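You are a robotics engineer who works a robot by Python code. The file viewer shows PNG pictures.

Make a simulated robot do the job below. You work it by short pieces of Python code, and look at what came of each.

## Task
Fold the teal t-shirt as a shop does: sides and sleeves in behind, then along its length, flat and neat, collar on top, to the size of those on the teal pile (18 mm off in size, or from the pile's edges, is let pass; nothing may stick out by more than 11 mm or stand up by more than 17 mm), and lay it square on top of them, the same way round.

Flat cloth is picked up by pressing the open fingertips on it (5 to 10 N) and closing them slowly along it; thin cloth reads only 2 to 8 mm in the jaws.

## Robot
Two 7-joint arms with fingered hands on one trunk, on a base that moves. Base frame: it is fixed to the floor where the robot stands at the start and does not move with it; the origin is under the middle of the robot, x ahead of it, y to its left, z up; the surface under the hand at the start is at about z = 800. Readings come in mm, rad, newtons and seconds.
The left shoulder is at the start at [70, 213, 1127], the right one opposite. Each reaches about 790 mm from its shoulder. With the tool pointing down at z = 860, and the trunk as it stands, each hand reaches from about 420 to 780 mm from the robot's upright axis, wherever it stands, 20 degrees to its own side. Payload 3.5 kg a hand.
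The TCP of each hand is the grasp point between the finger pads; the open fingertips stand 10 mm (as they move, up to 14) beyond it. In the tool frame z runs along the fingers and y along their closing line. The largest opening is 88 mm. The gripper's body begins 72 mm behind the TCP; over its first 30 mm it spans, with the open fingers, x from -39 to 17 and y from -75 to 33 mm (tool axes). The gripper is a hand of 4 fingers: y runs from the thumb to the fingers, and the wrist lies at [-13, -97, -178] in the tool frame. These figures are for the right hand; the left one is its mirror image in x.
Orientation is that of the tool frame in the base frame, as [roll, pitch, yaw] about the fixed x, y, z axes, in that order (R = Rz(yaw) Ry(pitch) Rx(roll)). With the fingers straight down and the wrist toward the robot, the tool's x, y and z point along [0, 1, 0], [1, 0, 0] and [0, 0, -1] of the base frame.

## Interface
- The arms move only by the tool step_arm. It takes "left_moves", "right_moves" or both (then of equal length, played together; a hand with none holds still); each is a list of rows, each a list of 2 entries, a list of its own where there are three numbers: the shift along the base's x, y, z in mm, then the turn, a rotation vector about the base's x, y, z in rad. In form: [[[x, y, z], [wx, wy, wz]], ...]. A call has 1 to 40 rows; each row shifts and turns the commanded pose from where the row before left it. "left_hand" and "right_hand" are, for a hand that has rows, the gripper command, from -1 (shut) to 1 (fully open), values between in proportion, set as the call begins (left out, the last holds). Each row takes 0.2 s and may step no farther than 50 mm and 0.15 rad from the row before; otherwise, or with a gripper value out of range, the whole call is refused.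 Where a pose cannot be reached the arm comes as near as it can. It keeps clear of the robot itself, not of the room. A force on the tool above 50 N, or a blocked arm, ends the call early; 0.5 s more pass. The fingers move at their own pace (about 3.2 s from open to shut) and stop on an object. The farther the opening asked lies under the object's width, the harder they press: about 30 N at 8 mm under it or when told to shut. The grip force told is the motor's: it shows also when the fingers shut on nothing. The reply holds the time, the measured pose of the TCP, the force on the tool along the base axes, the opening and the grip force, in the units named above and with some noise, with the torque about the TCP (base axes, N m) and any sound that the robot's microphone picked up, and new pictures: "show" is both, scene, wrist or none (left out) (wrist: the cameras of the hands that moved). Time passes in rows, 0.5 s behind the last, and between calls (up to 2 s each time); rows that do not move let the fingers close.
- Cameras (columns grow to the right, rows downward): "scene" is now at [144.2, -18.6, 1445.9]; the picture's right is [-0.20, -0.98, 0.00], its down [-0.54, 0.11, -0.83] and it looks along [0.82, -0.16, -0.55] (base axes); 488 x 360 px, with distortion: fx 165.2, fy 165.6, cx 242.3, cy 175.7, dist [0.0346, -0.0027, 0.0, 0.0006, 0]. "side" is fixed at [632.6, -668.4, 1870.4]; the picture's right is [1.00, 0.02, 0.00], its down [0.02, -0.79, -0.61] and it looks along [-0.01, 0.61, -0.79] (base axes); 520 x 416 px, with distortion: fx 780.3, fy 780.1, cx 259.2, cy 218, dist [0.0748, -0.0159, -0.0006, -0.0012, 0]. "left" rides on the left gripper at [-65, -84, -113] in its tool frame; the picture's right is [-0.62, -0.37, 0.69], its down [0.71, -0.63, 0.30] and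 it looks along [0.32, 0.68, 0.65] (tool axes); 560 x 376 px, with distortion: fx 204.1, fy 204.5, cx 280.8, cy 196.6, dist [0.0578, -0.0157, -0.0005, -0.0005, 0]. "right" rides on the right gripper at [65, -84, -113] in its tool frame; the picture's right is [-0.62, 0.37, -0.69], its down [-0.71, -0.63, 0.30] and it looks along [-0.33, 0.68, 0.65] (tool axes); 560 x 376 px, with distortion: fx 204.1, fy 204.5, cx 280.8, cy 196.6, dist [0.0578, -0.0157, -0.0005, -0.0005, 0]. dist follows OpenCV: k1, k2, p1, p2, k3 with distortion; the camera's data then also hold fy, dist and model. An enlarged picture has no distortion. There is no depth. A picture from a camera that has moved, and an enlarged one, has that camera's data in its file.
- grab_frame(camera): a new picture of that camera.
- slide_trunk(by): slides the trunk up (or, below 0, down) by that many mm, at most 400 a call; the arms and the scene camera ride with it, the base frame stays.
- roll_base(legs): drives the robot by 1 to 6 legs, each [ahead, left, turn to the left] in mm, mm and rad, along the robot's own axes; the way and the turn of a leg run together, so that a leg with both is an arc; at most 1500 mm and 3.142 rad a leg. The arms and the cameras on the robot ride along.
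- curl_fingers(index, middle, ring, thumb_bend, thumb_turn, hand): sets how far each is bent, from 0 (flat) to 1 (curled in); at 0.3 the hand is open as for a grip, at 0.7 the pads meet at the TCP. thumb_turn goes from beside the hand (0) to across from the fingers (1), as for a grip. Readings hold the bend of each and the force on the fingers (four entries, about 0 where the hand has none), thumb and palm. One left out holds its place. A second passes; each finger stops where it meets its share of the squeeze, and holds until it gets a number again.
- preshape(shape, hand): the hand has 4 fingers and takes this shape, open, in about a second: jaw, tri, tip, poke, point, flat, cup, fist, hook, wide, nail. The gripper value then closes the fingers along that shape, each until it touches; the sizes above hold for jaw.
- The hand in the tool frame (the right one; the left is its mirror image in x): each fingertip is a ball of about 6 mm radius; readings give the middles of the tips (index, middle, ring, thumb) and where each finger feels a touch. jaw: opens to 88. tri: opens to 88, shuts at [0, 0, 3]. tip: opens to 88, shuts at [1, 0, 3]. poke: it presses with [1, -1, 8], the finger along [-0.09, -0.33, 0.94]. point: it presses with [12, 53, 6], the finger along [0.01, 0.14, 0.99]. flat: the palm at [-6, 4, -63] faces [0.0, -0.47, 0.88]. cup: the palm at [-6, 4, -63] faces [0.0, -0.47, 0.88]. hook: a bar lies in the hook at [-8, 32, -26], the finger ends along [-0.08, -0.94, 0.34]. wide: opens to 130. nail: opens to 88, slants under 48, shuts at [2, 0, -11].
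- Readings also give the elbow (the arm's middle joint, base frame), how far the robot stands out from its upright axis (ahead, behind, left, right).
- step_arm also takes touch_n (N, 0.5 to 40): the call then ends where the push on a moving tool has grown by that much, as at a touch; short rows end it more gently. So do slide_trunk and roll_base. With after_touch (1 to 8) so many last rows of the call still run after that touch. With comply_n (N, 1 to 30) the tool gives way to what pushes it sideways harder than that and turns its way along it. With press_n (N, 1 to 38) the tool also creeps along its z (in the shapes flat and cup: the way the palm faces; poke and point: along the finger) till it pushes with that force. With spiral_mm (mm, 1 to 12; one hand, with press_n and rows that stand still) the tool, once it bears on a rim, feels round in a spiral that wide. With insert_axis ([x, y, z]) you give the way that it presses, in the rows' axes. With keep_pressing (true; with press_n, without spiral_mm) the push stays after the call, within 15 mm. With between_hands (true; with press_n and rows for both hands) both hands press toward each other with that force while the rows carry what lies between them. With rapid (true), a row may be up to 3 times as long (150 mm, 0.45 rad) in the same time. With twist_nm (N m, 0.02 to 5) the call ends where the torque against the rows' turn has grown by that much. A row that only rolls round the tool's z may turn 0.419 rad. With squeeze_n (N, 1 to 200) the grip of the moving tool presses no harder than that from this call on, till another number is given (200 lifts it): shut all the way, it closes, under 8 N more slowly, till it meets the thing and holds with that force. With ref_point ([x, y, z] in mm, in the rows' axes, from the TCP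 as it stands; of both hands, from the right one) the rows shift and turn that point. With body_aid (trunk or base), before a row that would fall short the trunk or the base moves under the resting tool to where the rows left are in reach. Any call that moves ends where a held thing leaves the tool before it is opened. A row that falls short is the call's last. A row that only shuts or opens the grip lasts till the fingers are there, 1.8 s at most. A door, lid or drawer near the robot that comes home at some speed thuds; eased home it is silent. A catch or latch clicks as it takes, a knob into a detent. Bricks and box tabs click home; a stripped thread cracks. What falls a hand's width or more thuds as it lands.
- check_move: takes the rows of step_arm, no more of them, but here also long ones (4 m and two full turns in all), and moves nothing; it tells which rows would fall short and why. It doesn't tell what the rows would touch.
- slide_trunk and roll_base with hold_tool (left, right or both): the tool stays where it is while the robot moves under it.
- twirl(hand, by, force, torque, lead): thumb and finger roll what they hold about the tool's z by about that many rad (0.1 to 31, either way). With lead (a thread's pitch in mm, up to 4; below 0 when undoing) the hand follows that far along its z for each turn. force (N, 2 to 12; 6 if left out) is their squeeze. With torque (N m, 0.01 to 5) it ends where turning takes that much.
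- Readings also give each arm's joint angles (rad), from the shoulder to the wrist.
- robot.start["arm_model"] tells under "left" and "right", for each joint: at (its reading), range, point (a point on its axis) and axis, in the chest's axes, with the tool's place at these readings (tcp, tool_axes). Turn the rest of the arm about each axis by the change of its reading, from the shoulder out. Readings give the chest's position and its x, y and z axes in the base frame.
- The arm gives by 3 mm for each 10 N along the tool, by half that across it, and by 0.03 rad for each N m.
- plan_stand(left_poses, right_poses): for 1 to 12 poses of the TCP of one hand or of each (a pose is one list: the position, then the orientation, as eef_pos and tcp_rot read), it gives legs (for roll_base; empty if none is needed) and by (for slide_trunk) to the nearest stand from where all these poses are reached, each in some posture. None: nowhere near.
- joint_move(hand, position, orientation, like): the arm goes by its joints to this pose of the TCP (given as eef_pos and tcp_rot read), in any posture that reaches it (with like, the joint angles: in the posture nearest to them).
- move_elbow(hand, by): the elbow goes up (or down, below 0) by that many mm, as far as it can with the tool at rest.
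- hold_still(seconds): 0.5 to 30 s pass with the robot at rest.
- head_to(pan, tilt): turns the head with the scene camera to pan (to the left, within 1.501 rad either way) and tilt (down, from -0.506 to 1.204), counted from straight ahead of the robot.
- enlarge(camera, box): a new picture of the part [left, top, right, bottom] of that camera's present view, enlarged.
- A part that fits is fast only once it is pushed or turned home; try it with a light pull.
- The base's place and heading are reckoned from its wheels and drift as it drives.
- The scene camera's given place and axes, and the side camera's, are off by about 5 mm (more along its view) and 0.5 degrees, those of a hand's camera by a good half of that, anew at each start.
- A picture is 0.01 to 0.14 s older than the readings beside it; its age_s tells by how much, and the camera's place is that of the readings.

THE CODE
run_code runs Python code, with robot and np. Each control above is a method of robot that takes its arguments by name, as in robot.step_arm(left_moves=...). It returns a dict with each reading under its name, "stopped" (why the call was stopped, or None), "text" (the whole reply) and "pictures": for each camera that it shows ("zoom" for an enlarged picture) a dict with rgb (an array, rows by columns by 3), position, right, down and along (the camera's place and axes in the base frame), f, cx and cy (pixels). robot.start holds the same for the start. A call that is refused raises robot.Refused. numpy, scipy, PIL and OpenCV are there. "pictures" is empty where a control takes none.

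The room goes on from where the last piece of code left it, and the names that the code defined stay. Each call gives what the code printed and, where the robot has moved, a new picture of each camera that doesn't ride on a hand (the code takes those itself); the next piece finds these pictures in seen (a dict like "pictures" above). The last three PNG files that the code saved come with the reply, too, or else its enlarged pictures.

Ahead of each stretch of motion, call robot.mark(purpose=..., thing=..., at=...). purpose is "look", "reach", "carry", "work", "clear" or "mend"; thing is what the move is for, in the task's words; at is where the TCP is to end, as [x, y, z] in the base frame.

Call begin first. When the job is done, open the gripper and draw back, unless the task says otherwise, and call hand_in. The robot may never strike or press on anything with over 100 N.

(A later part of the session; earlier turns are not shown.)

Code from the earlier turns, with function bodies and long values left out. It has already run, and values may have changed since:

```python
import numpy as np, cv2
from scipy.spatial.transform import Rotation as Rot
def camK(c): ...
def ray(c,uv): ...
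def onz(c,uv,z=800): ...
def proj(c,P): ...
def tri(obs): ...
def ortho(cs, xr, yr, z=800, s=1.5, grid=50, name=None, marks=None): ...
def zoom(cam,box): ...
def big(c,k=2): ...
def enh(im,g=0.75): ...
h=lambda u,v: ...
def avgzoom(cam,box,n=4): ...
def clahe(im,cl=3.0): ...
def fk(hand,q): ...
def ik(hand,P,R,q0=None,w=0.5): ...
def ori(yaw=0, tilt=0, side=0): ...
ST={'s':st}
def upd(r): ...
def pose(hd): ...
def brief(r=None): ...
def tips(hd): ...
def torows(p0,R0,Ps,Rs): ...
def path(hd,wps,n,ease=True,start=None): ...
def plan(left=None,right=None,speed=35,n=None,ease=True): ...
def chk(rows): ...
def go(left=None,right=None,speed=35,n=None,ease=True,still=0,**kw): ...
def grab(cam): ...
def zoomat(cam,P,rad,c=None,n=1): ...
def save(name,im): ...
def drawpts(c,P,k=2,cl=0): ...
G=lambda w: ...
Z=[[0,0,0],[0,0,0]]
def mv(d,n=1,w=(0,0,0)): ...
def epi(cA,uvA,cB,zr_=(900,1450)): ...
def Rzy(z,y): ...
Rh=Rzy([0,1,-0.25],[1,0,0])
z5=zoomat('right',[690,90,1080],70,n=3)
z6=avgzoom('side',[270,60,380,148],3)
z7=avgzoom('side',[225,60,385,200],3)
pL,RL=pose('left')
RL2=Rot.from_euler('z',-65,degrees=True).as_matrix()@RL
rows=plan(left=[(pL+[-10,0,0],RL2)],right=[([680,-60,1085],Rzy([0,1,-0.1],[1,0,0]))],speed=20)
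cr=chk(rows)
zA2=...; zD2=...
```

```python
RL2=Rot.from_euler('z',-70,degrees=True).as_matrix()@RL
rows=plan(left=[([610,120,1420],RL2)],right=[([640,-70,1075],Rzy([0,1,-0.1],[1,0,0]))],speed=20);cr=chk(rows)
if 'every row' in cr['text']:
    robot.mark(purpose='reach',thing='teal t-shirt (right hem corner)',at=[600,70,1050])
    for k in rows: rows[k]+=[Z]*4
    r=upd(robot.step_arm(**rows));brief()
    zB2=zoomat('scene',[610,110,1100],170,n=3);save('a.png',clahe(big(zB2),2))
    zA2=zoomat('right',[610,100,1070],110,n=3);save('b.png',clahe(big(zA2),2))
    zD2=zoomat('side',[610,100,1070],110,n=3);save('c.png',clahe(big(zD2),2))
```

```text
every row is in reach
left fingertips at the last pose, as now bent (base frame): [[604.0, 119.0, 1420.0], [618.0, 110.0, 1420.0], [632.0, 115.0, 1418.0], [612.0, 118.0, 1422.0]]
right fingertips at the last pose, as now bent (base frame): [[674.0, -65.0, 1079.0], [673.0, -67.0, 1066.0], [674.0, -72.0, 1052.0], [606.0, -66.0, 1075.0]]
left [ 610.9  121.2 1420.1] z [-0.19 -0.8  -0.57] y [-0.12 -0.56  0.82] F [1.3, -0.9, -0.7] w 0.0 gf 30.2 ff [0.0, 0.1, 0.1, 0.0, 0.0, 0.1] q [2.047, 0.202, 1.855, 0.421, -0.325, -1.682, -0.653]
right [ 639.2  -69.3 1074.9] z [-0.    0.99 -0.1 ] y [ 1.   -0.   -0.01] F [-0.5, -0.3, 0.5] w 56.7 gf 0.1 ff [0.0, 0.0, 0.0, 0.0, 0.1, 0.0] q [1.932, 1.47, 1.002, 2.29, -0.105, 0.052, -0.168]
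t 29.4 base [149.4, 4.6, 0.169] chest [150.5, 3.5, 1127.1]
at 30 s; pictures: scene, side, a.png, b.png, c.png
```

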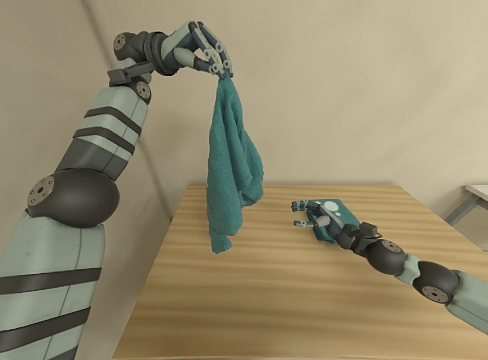

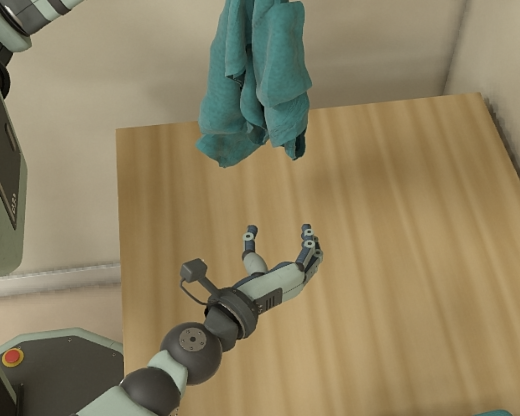

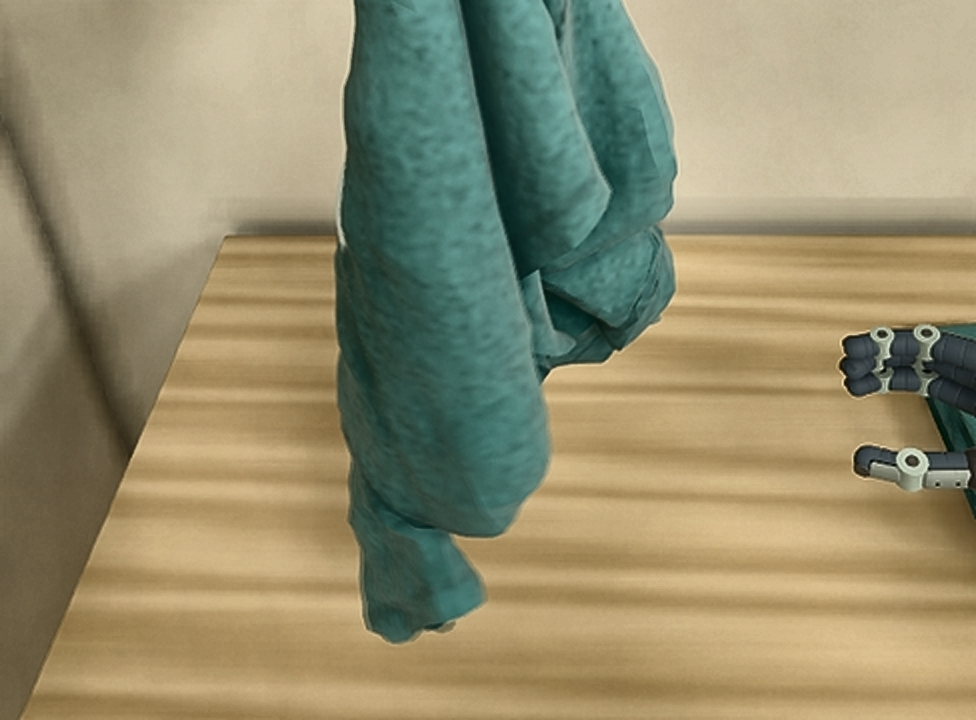

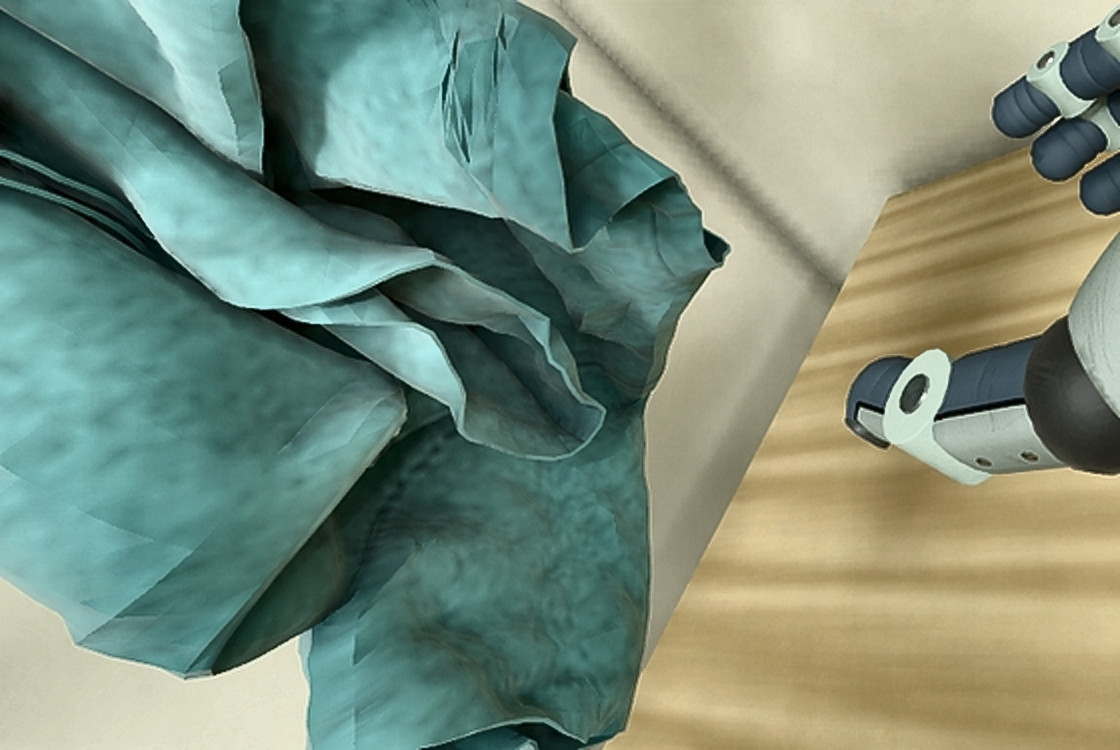

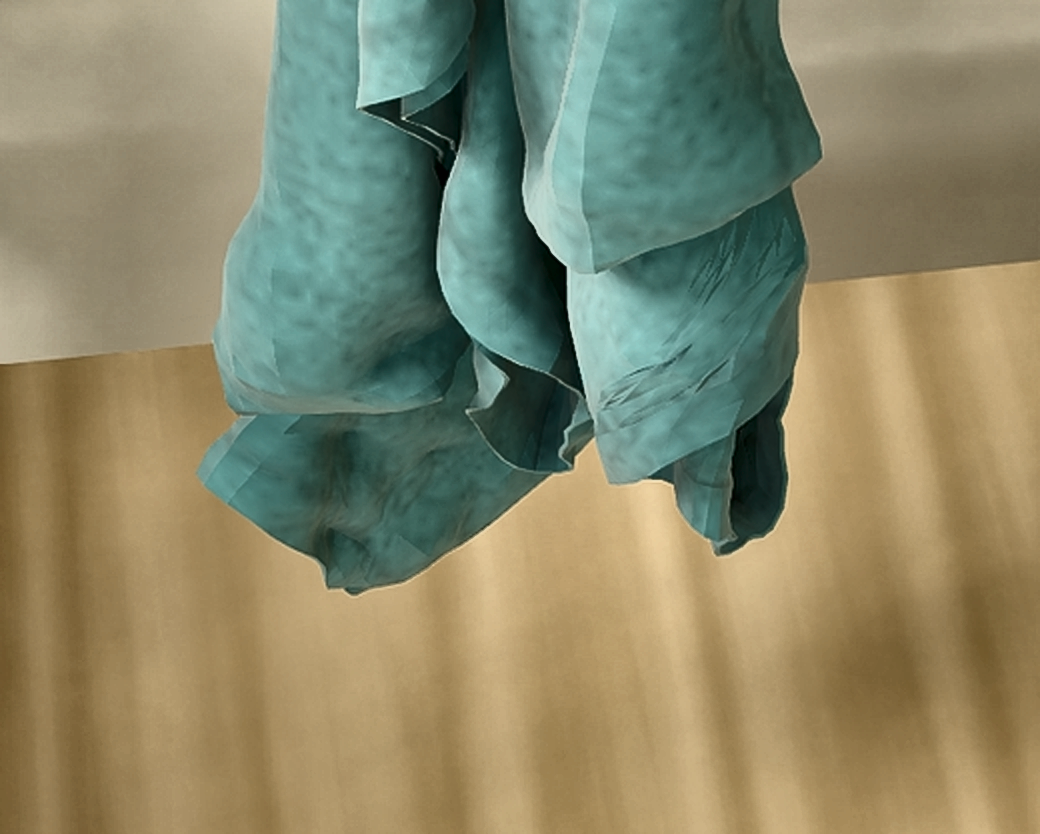

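```python
for nm,a,b in [('corner',(604,412),(571,469)),('loop near',(459,432),(467,410)),('loop near2',(448,355),(507,378)),('loop far top',(434,253),(553,372)),('loop far2',(548,318),(582,400)),('roll corner',(405,398),(443,397)),('bottom loop',(545,460),(520,468)),('far fold',(575,250),(608,482)),('sleeve',(264,175),(595,272))]:
    print(nm,tri([(zA2,h(*a)),(zD2,h(*b))]))
z5=zoomat('right',[625,150,1060],50,n=3);save('a.png',clahe(big(z5),2))
z6=zoomat('side',[625,150,1060],50,n=3);save('b.png',drawpts(z6,tips('right'),cl=2))
z7=zoomat('side',pose('right')[0],50,n=1);save('c.png',drawpts(z7,tips('right')))
```

```text
corner (array([ 619.1,  109.2, 1044.3]), [4.4, 4.4])
loop near (array([ 591.5,   95.5, 1079.8]), [4.5, 4.5])
loop near2 (array([ 602.8,   89.7, 1097.9]), [3.9, 3.9])
loop far top (array([ 615.1,   68.1, 1122.8]), [4.0, 4.0])
loop far2 (array([ 624.4,   95.6, 1083.6]), [1.8, 1.8])
roll corner (array([ 587.6,   79.4, 1100.5]), [3.0, 3.0])
bottom loop (array([ 602. ,  103.7, 1051.1]), [7.9, 7.9])
far fold (array([ 630.7,   50.6, 1101.4]), [2.8, 2.8])
sleeve (array([ 616.1,   69.6, 1159. ]), [13.4, 13.4])
at 30 s; pictures: a.png, b.png, c.png
```

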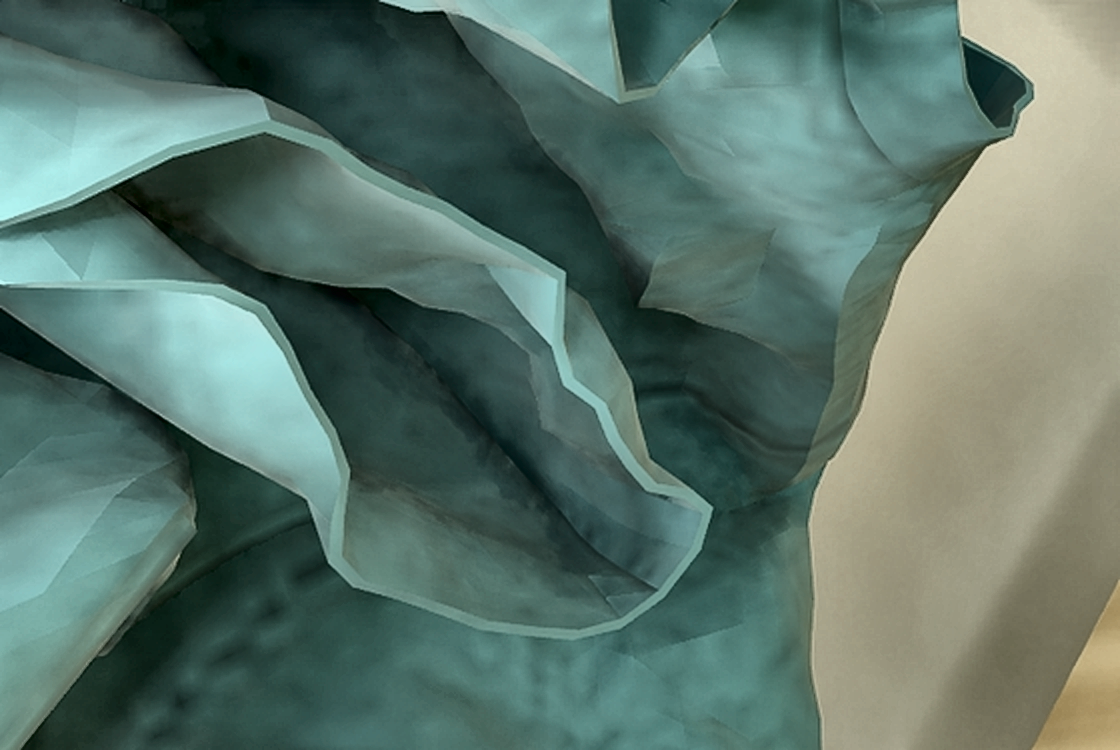

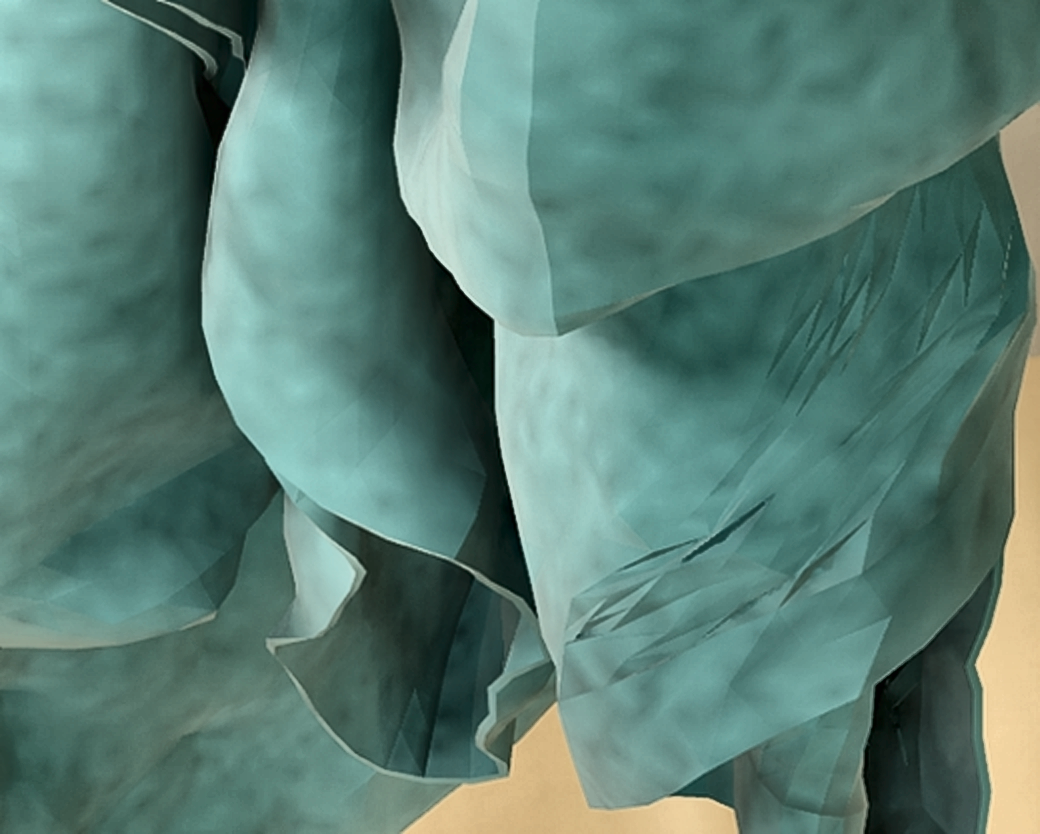

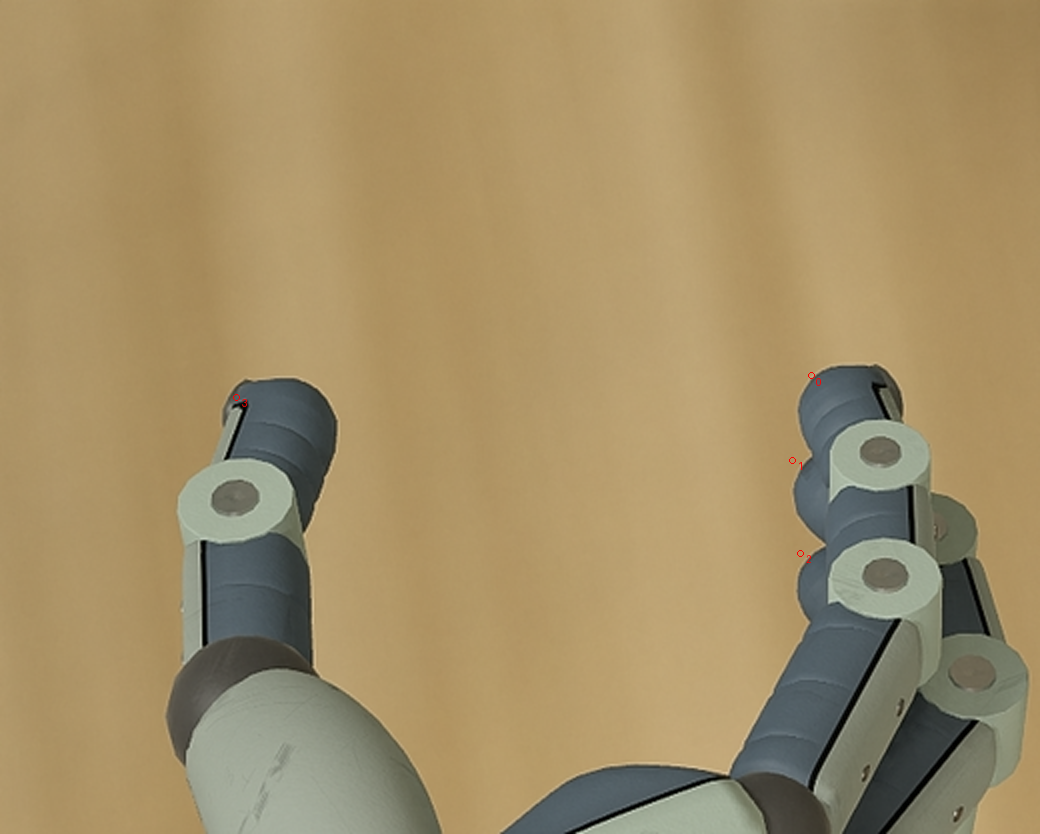

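```python
def shiftcam(c,ref,P,uv):
    # shift c so that known points P land on pixels uv of the picture ref (same camera)
    p,v=ray(ref,uv);P=np.array(P,float).reshape(-1,3)
    d=np.mean([(Pi-p)-vi*((Pi-p)@vi) for Pi,vi in zip(P,v)],0)
    o=dict(c);o['position']=np.array(c['position'])+d;return o,d
z6s,d=shiftcam(z6,z7,tips('right')[[3,0]],[h(283,428),h(850,413)]);print(d)
for nm,a,b in [('seam end',(662,593),(425,777)),('corner',(710,510),(508,775)),('near kink',(335,562),(268,643)),('near2',(347,470),(362,570)),('far kink',(562,272),(555,665)),('far top',(265,128),(462,565)),('roll',(195,520),(215,618))]:
    print(nm,tri([(z5,h(*a)),(z6s,h(*b))]))
def line3(cA,pa,cB,pb):
    p2,v2=ray(cB,[h(*pb[0]),h(*pb[-1])]);n=np.cross(v2[0],v2[1]);o=[]
    for a in pa:
        p,v=ray(cA,h(*a));o.append(p+v[0]*((p2-p)@n)/(v[0]@n))
    return np.array(o).round(1)
print(line3(z5,[(662,593),(570,530),(480,420),(370,310)],z6s,[(425,777),(445,640)]))
```

```text
[-5.2159306   3.25248522  2.39593564]
seam end (array([ 607.2,  114.5, 1041.5]), [1.3, 1.3])
corner (array([ 617.3,  112.9, 1043.9]), [1.3, 1.3])
near kink (array([ 589.1,   99.9, 1079.2]), [1.2, 1.2])
near2 (array([ 598.9,  109.3, 1082.5]), [2.3, 2.3])
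far kink (array([ 622.9,   92.7, 1084.2]), [1.2, 1.2])
far top (array([ 612. ,   72.6, 1121.1]), [1.7, 1.7])
roll (array([ 583.9,   87.5, 1096. ]), [1.0, 1.0])
[[ 609.4  134.1 1034.5]
 [ 611.8  150.3 1044.8]
 [ 612.9  134.6 1068.8]
 [ 614.7  131.7 1089.4]]
at 30 s; pictures: none, as the robot has not moved
```

```python
Rg=Rzy([0,0.82,0.57],[1,0,0]);Pg=np.array([607,113,1055.])
rows=plan(right=[(Pg-70*Rg[:,2]+[5,0,10],Rg),(Pg,Rg)],speed=18);cr=chk(rows)
ch=np.array(ST['s']['chest position']);CA=np.array(ST['s']['chest axes']).T
def ikw(hd,P,R,q0=None,ch=None,CA=None):
    ch=np.array(ST['s']['chest position']) if ch is None else ch;CA=np.array(ST['s']['chest axes']).T if CA is None else CA
    q,e=ik(hd,CA.T@(np.array(P)-ch),CA.T@R,ST['s'][hd+'_joint angles'] if q0 is None else q0)
    return q.round(2),round(e,1),(fk(hd,q)[2]@CA.T+ch)[[3,5]].round()
print(ikw('right',Pg,Rg),ST['s']['right_elbow'])
if 'every row' in cr['text']:
    r=upd(robot.step_arm(**rows,right_hand=G(44)));brief();print(r['right_elbow'])
    z5=zoomat('right',Pg,50,n=2);save('a.png',clahe(big(z5),2))
    z6=zoomat('side',Pg,50,n=2);save('b.png',clahe(big(z6),2))
```

```text
every row is in reach
right fingertips at the last pose, as now bent (base frame): [[641.0, 113.0, 1062.0], [641.0, 120.0, 1049.0], [643.0, 126.0, 1036.0], [573.0, 115.0, 1057.0]]
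(array([ 1.01,  0.54,  1.31,  1.96, -1.16,  0.19, -0.51]), np.float64(0.0), array([[ 493., -283.,  979.],
       [ 510.,  -26.,  943.]])) [355.1, -471.9, 1130.8]
left [ 610.8  122.5 1420.3] z [-0.19 -0.8  -0.57] y [-0.12 -0.56  0.82] F [0.3, -1.0, -0.5] w 0.0 gf 30.5 ff [0.0, 0.1, 0.0, 0.0, 0.0, 0.0] q [2.047, 0.204, 1.855, 0.422, -0.326, -1.684, -0.651]
right [ 607.2  113.6 1055.5] z [-0.    0.82  0.57] y [ 1. -0.  0.] F [-0.3, -0.7, 0.4] w 44.2 gf 0.0 ff [0.0, 0.0, 0.0, 0.1, 0.0, 0.1] q [1.035, 0.532, 1.276, 1.969, -1.194, 0.194, -0.518]
t 33.7 base [149.4, 4.6, 0.169] chest [150.8, 4.4, 1127.1]
[495.0, -280.9, 983.0]
at 35 s; pictures: scene, side, a.png, b.png
```

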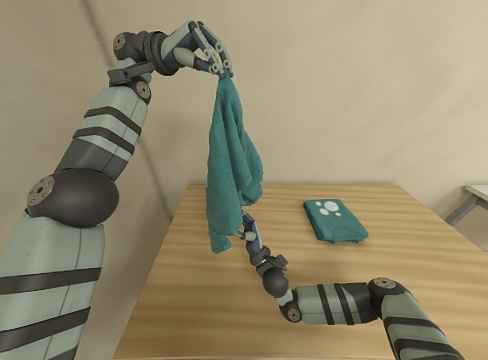

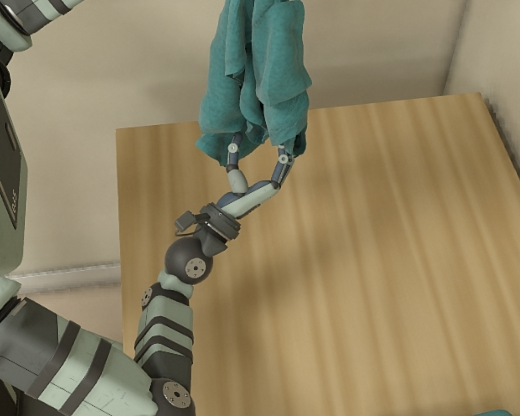

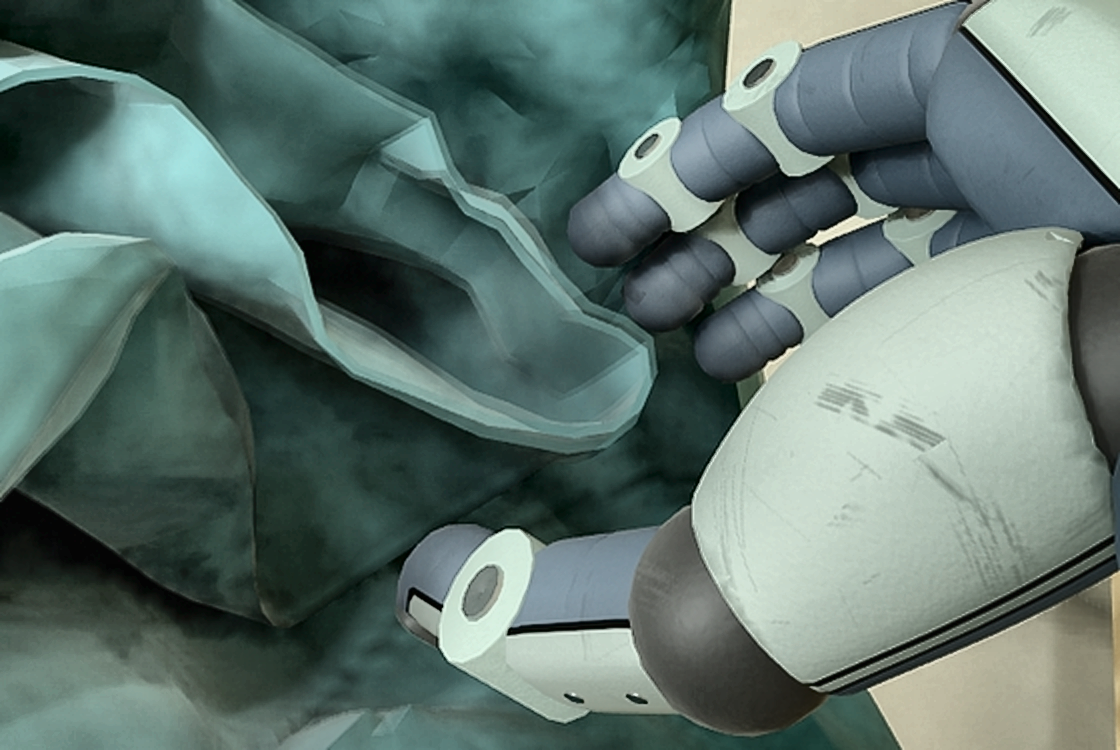

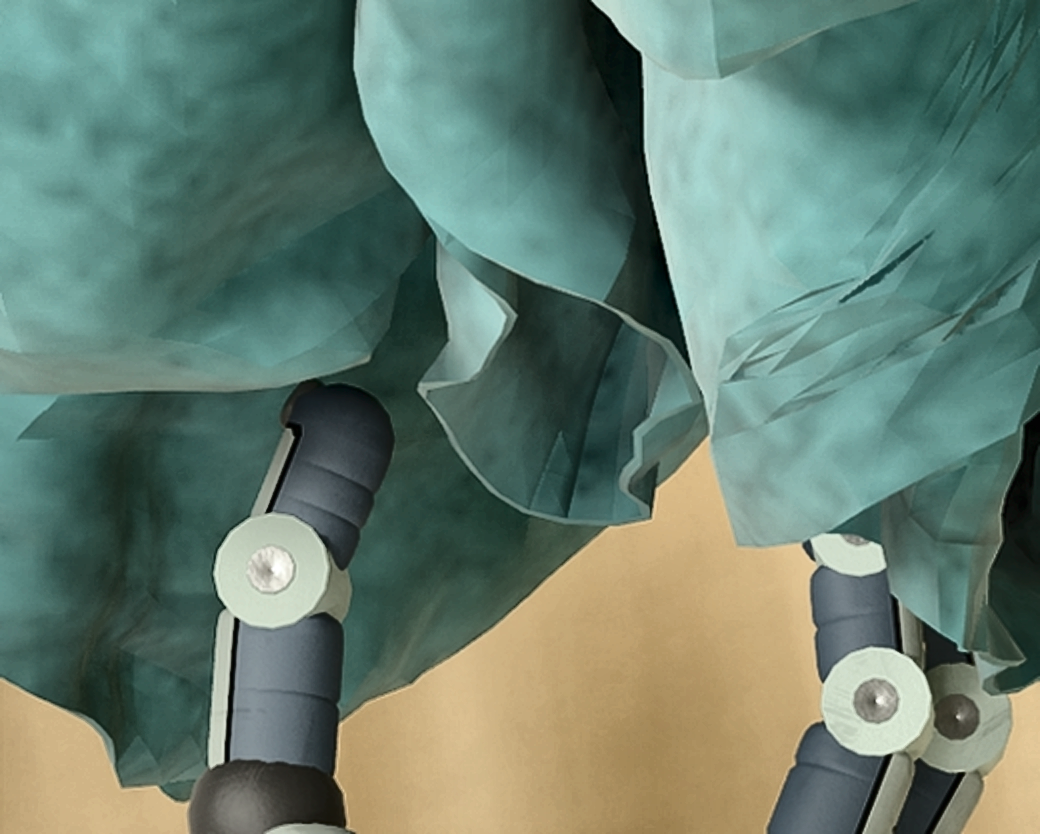

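```python
r=upd(robot.step_arm(right_moves=mv([0,4,2],2)+[Z]*8,right_hand=-1));brief();print(r['right_fingertips'])
z5=zoomat('right',Pg,50,n=2);save('a.png',clahe(big(z5),2))
z6=zoomat('side',Pg,50,n=2);save('b.png',clahe(big(z6),2))
```

```text
left [ 610.9  122.7 1420.3] z [-0.19 -0.8  -0.57] y [-0.12 -0.56  0.82] F [0.2, -1.1, -0.6] w 0.0 gf 29.6 ff [0.0, 0.1, 0.0, 0.0, 0.0, 0.0] q [2.047, 0.204, 1.855, 0.422, -0.326, -1.684, -0.651]
right [ 607.7  116.9 1056.9] z [-0.    0.82  0.57] y [ 1. -0.  0.] F [-0.2, -0.7, 0.7] w 0.0 gf 29.7 ff [0.0, 0.1, 0.1, 0.0, 0.1, 0.1] q [1.04, 0.522, 1.279, 1.963, -1.19, 0.202, -0.518]
t 37.6 base [149.4, 4.6, 0.169] chest [150.8, 4.5, 1127.1]
[[5.1, 2.9, 4.5], [-10.1, -2.3, 3.3], [-23.0, -1.6, 0.7], [1.0, -5.8, 1.4]]
at 38 s; pictures: scene, side, a.png, b.png
```

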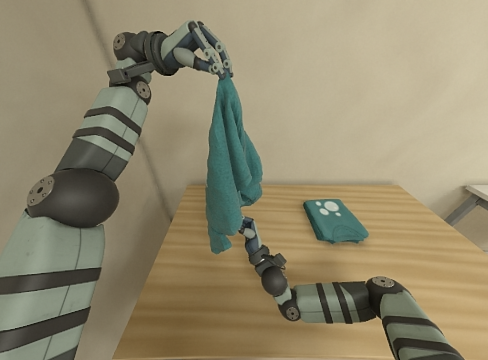

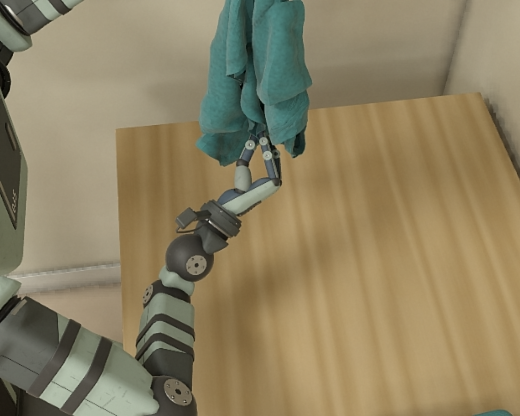

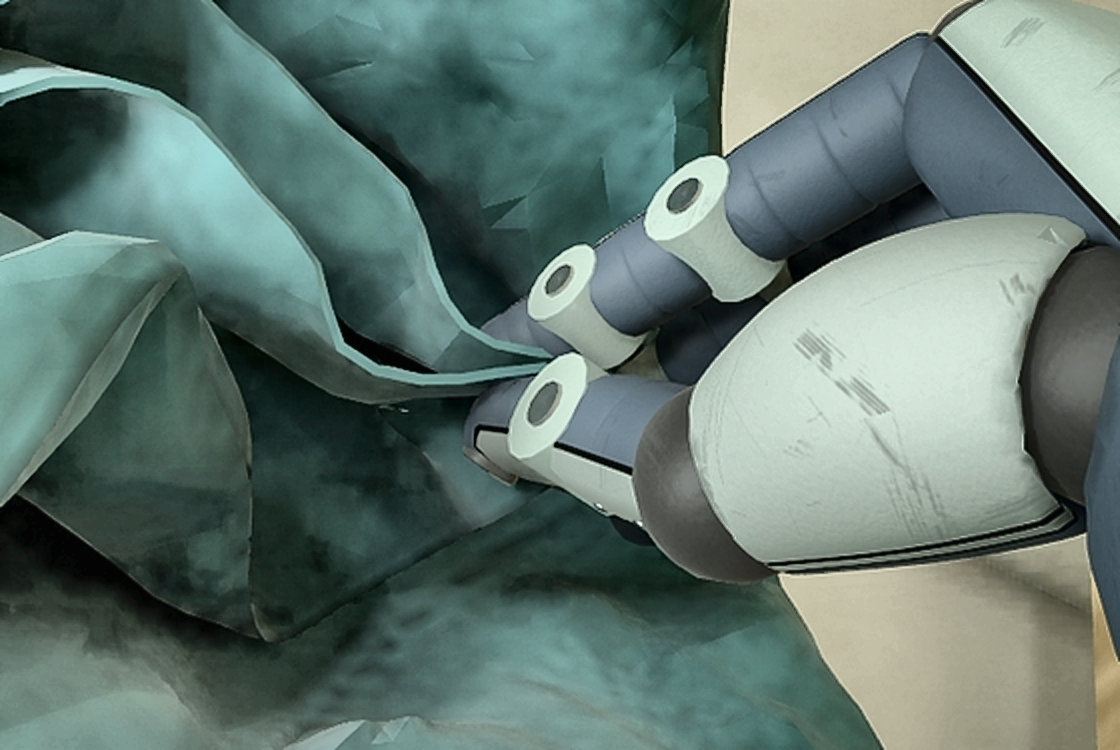

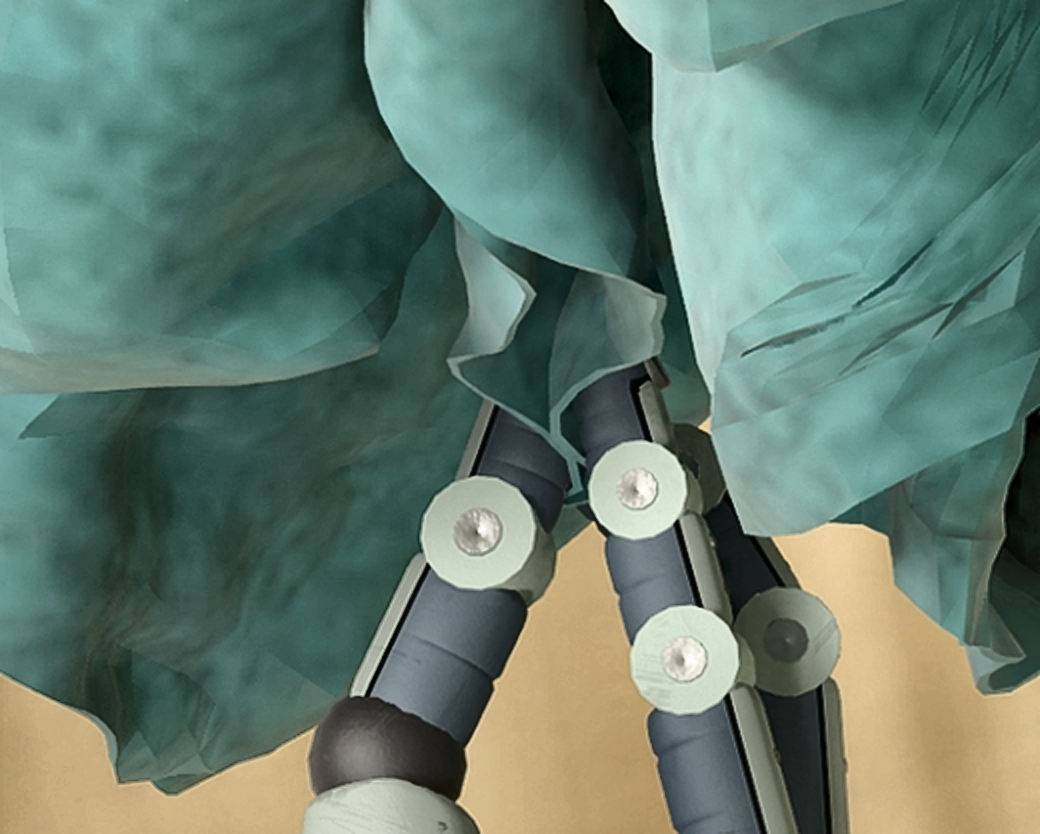

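```python
Rr=Rzy([0,0.8,-0.6],[1,0,0])
rows=plan(right=[([612,10,1130],Rzy([0,1,0.1],[1,0,0])),([620,-70,1300],Rr)],left=[([610,180,1350],None),([610,240,1250],ori(-85,55))],speed=25);cr=chk(rows)
if 'every row' in cr['text']:
    robot.mark(purpose='work',thing='teal t-shirt (open it out)',at=[620,-70,1300])
    for k in rows: rows[k]+=[Z]*3
    r=upd(robot.step_arm(**rows));brief()
    zB2=zoomat('scene',[610,90,1120],240,n=3);save('a.png',clahe(big(zB2),2))
    save('b.png',np.vstack([big(grab('left'),1.5),big(grab('right'),1.5)]))
```

```text
every row is in reach
left fingertips at the last pose, as now bent (base frame): [[606.0, 235.0, 1249.0], [622.0, 231.0, 1250.0], [633.0, 241.0, 1248.0], [614.0, 236.0, 1253.0]]
right fingertips at the last pose, as now bent (base frame): [[623.0, -63.0, 1302.0], [618.0, -73.0, 1291.0], [619.0, -83.0, 1281.0], [614.0, -68.0, 1300.0]]
left [ 610.7  237.9 1250.5] z [ 0.07 -0.82 -0.57] y [ 0.05 -0.57  0.82] F [1.1, -1.4, -0.1] w 0.0 gf 29.9 ff [0.0, 0.1, 0.0, 0.0, 0.0, 0.0] q [1.97, 0.904, 1.265, 1.276, -0.731, -1.211, -0.731]
right [ 620.5  -69.7 1299.9] z [-0.   0.8 -0.6] y [ 1.  0. -0.] F [-0.7, 0.1, -0.3] w 0.0 gf 30.1 ff [0.0, 0.1, 0.1, 0.0, 0.0, 0.0] q [2.571, 1.018, 1.545, 1.848, 1.131, -0.38, 0.143]
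t 41.7 base [149.4, 4.6, 0.169] chest [150.0, 4.3, 1125.7]
at 43 s; pictures: scene, side, a.png, b.png
```

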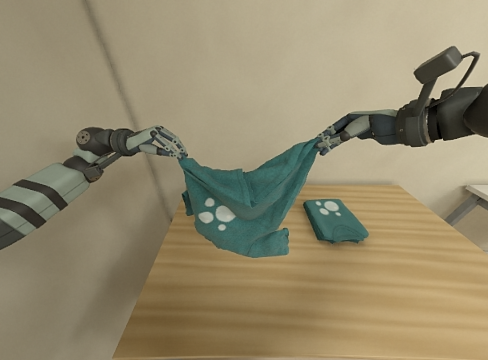

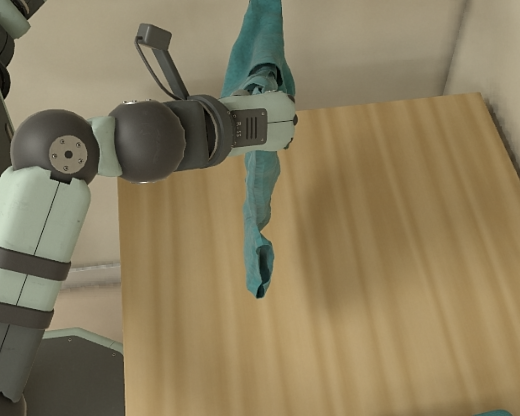

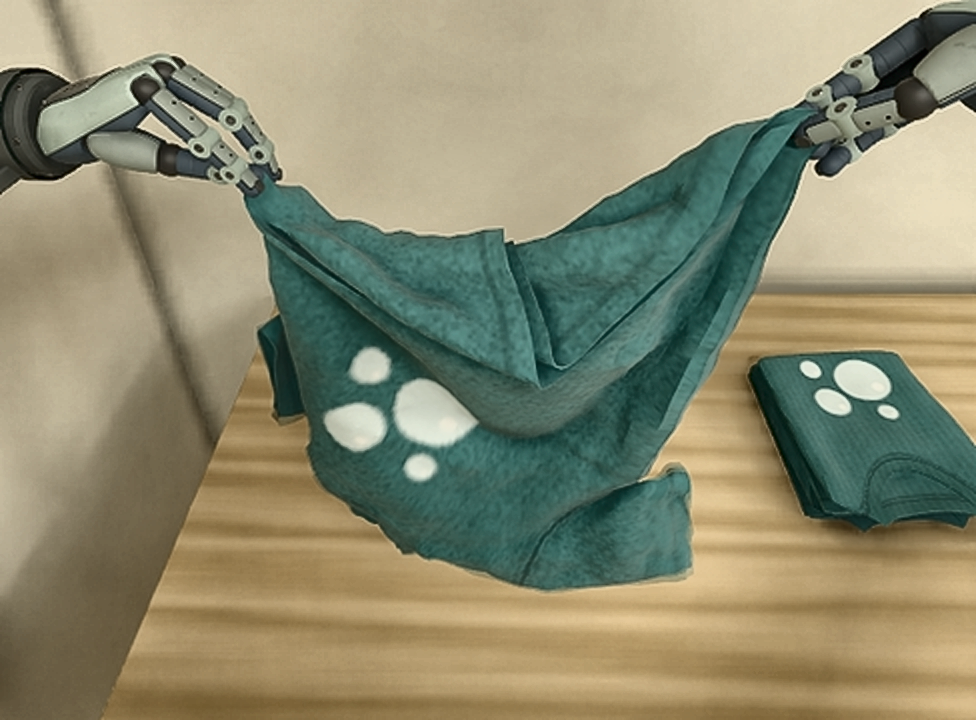

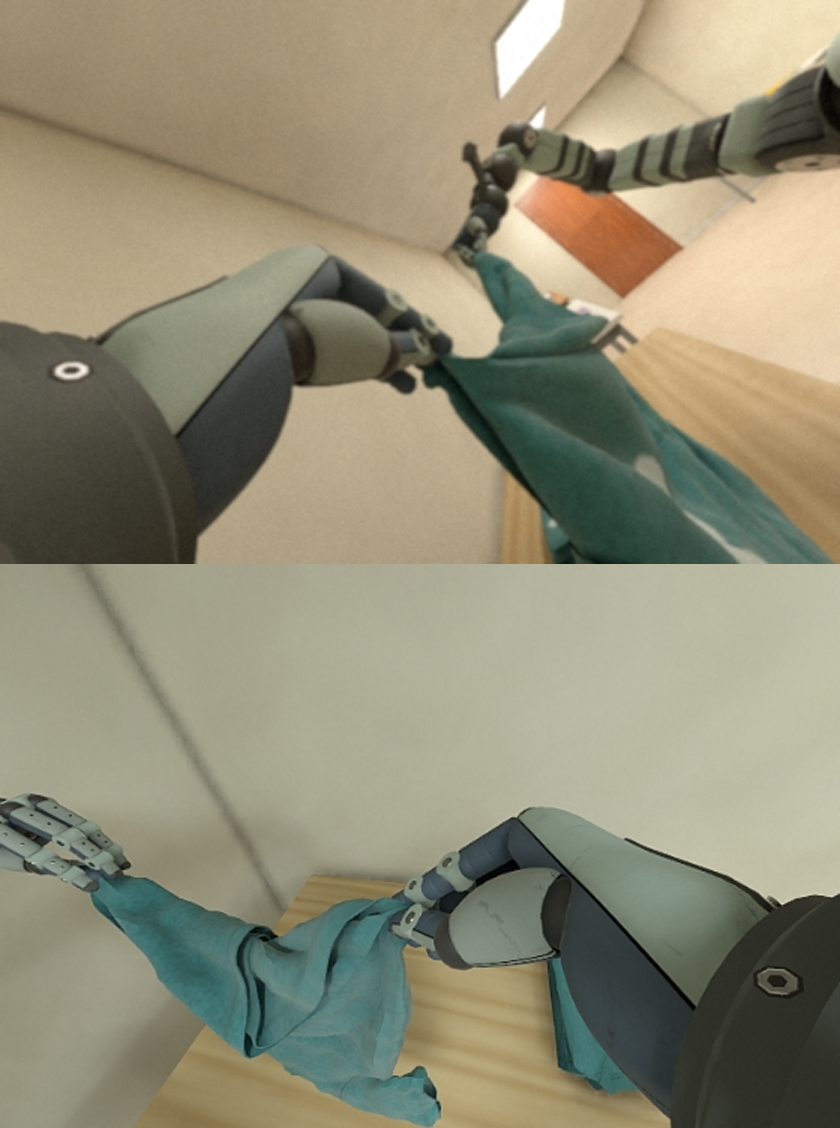

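```python
Rr=Rzy([0.25,0.6,-0.76],[1,0,0.3])
rows=plan(right=[([620,20,1420],Rr)],left=[([610,170,1130],ori(-80,55))],speed=25);cr=chk(rows)
if 'every row' in cr['text']:
    robot.mark(purpose='work',thing='teal t-shirt (open it out)',at=[620,20,1420])
    r=upd(robot.step_arm(**rows))
    robot.mark(purpose='reach',thing='teal t-shirt (left hem corner)',at=[610,90,1120])
    r=upd(robot.step_arm(left_moves=[Z]*3,left_hand=G(50)))
    rows=plan(left=[([610,215,1140],ori(-80,55)),([620,240,1110],Rzy([0,-1,-0.1],[1,0,0]))],speed=28);cr=chk(rows)
    if 'every row' in cr['text']:
        rows['left_moves']+=[Z]*3
        r=upd(robot.step_arm(**rows))
    brief()
    zB2=zoomat('scene',[620,40,1150],270,n=3);save('a.png',clahe(big(zB2),2))
    zC2=zoomat('left',[620,60,1100],130,n=3);save('b.png',clahe(big(zC2),2))
```

```text
every row is in reach
left fingertips at the last pose, as now bent (base frame): [[606.0, 167.0, 1129.0], [622.0, 164.0, 1130.0], [632.0, 175.0, 1128.0], [613.0, 168.0, 1133.0]]
right fingertips at the last pose, as now bent (base frame): [[623.0, 27.0, 1422.0], [619.0, 14.0, 1412.0], [622.0, 2.0, 1406.0], [616.0, 22.0, 1418.0]]
every row is in reach
left fingertips at the last pose, as now bent (base frame): [[651.0, 235.0, 1114.0], [653.0, 237.0, 1100.0], [653.0, 242.0, 1087.0], [588.0, 237.0, 1109.0]]
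left [ 620.3  240.6 1109.4] z [-0.01 -1.   -0.1 ] y [ 1.   -0.01 -0.  ] F [1.2, -2.3, 0.6] w 52.5 gf 0.0 ff [0.0, 0.1, 0.1, 0.0, 0.0, 0.0] q [2.065, 1.232, 0.906, 1.887, -0.192, -0.487, -0.002]
right [ 619.    20.2 1419.6] z [ 0.26  0.6  -0.76] y [ 0.95 -0.02  0.31] F [-0.6, 0.1, -0.5] w 0.0 gf 30.2 ff [0.0, 0.1, 0.1, 0.0, 0.0, 0.0] q [2.819, 0.459, 1.426, 1.354, 1.232, -0.344, -0.089]
t 52.3 base [149.4, 4.6, 0.169] chest [149.3, 5.1, 1126.6]
at 53 s; pictures: scene, side, a.png, b.png
```

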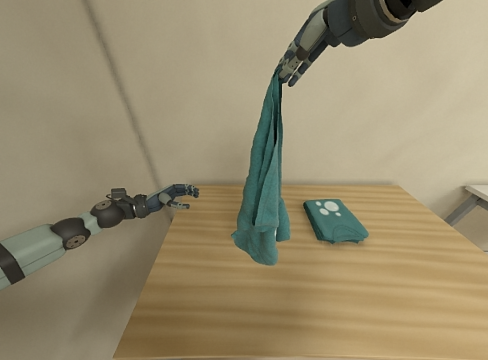

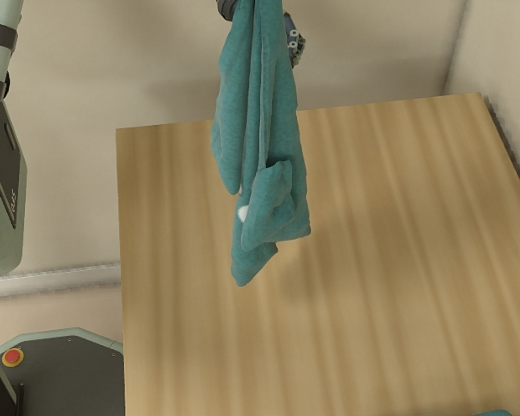

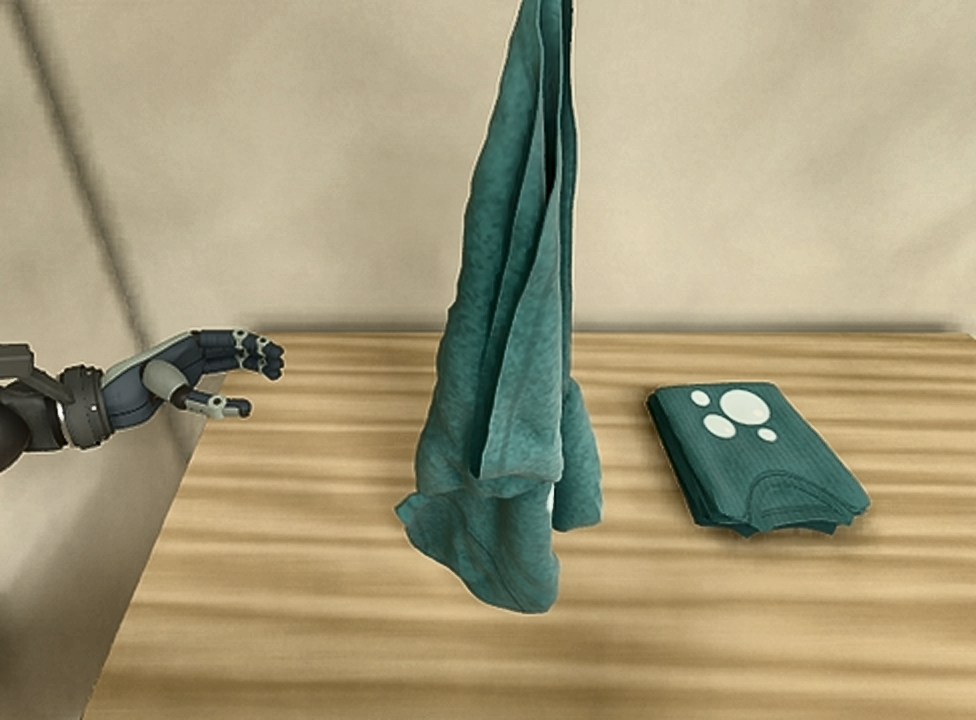

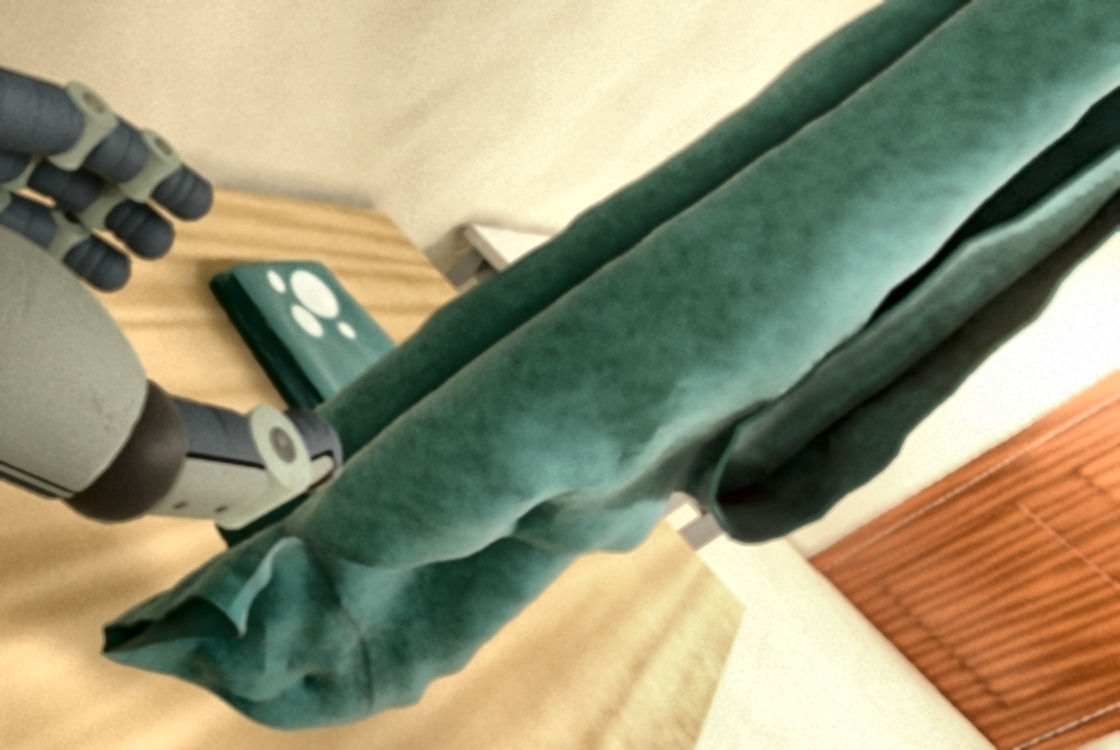

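```python
X,e=tri([(zB2,h(478,476)),(zC2,h(740,535))]);print(X,e)
z5=zoomat('left',X+[0,0,15],50,n=4);save('a.png',clahe(big(z5),2))
z6=zoomat('side',X+[0,0,15],50,n=3);save('b.png',drawpts(z6,[X],cl=2))
z7=zoomat('scene',X+[0,0,15],50,n=3);save('c.png',clahe(big(z7),2))
```

```text
[ 558.2   42.  1100.2] [3.0, 3.0]
at 53 s; pictures: a.png, b.png, c.png
```

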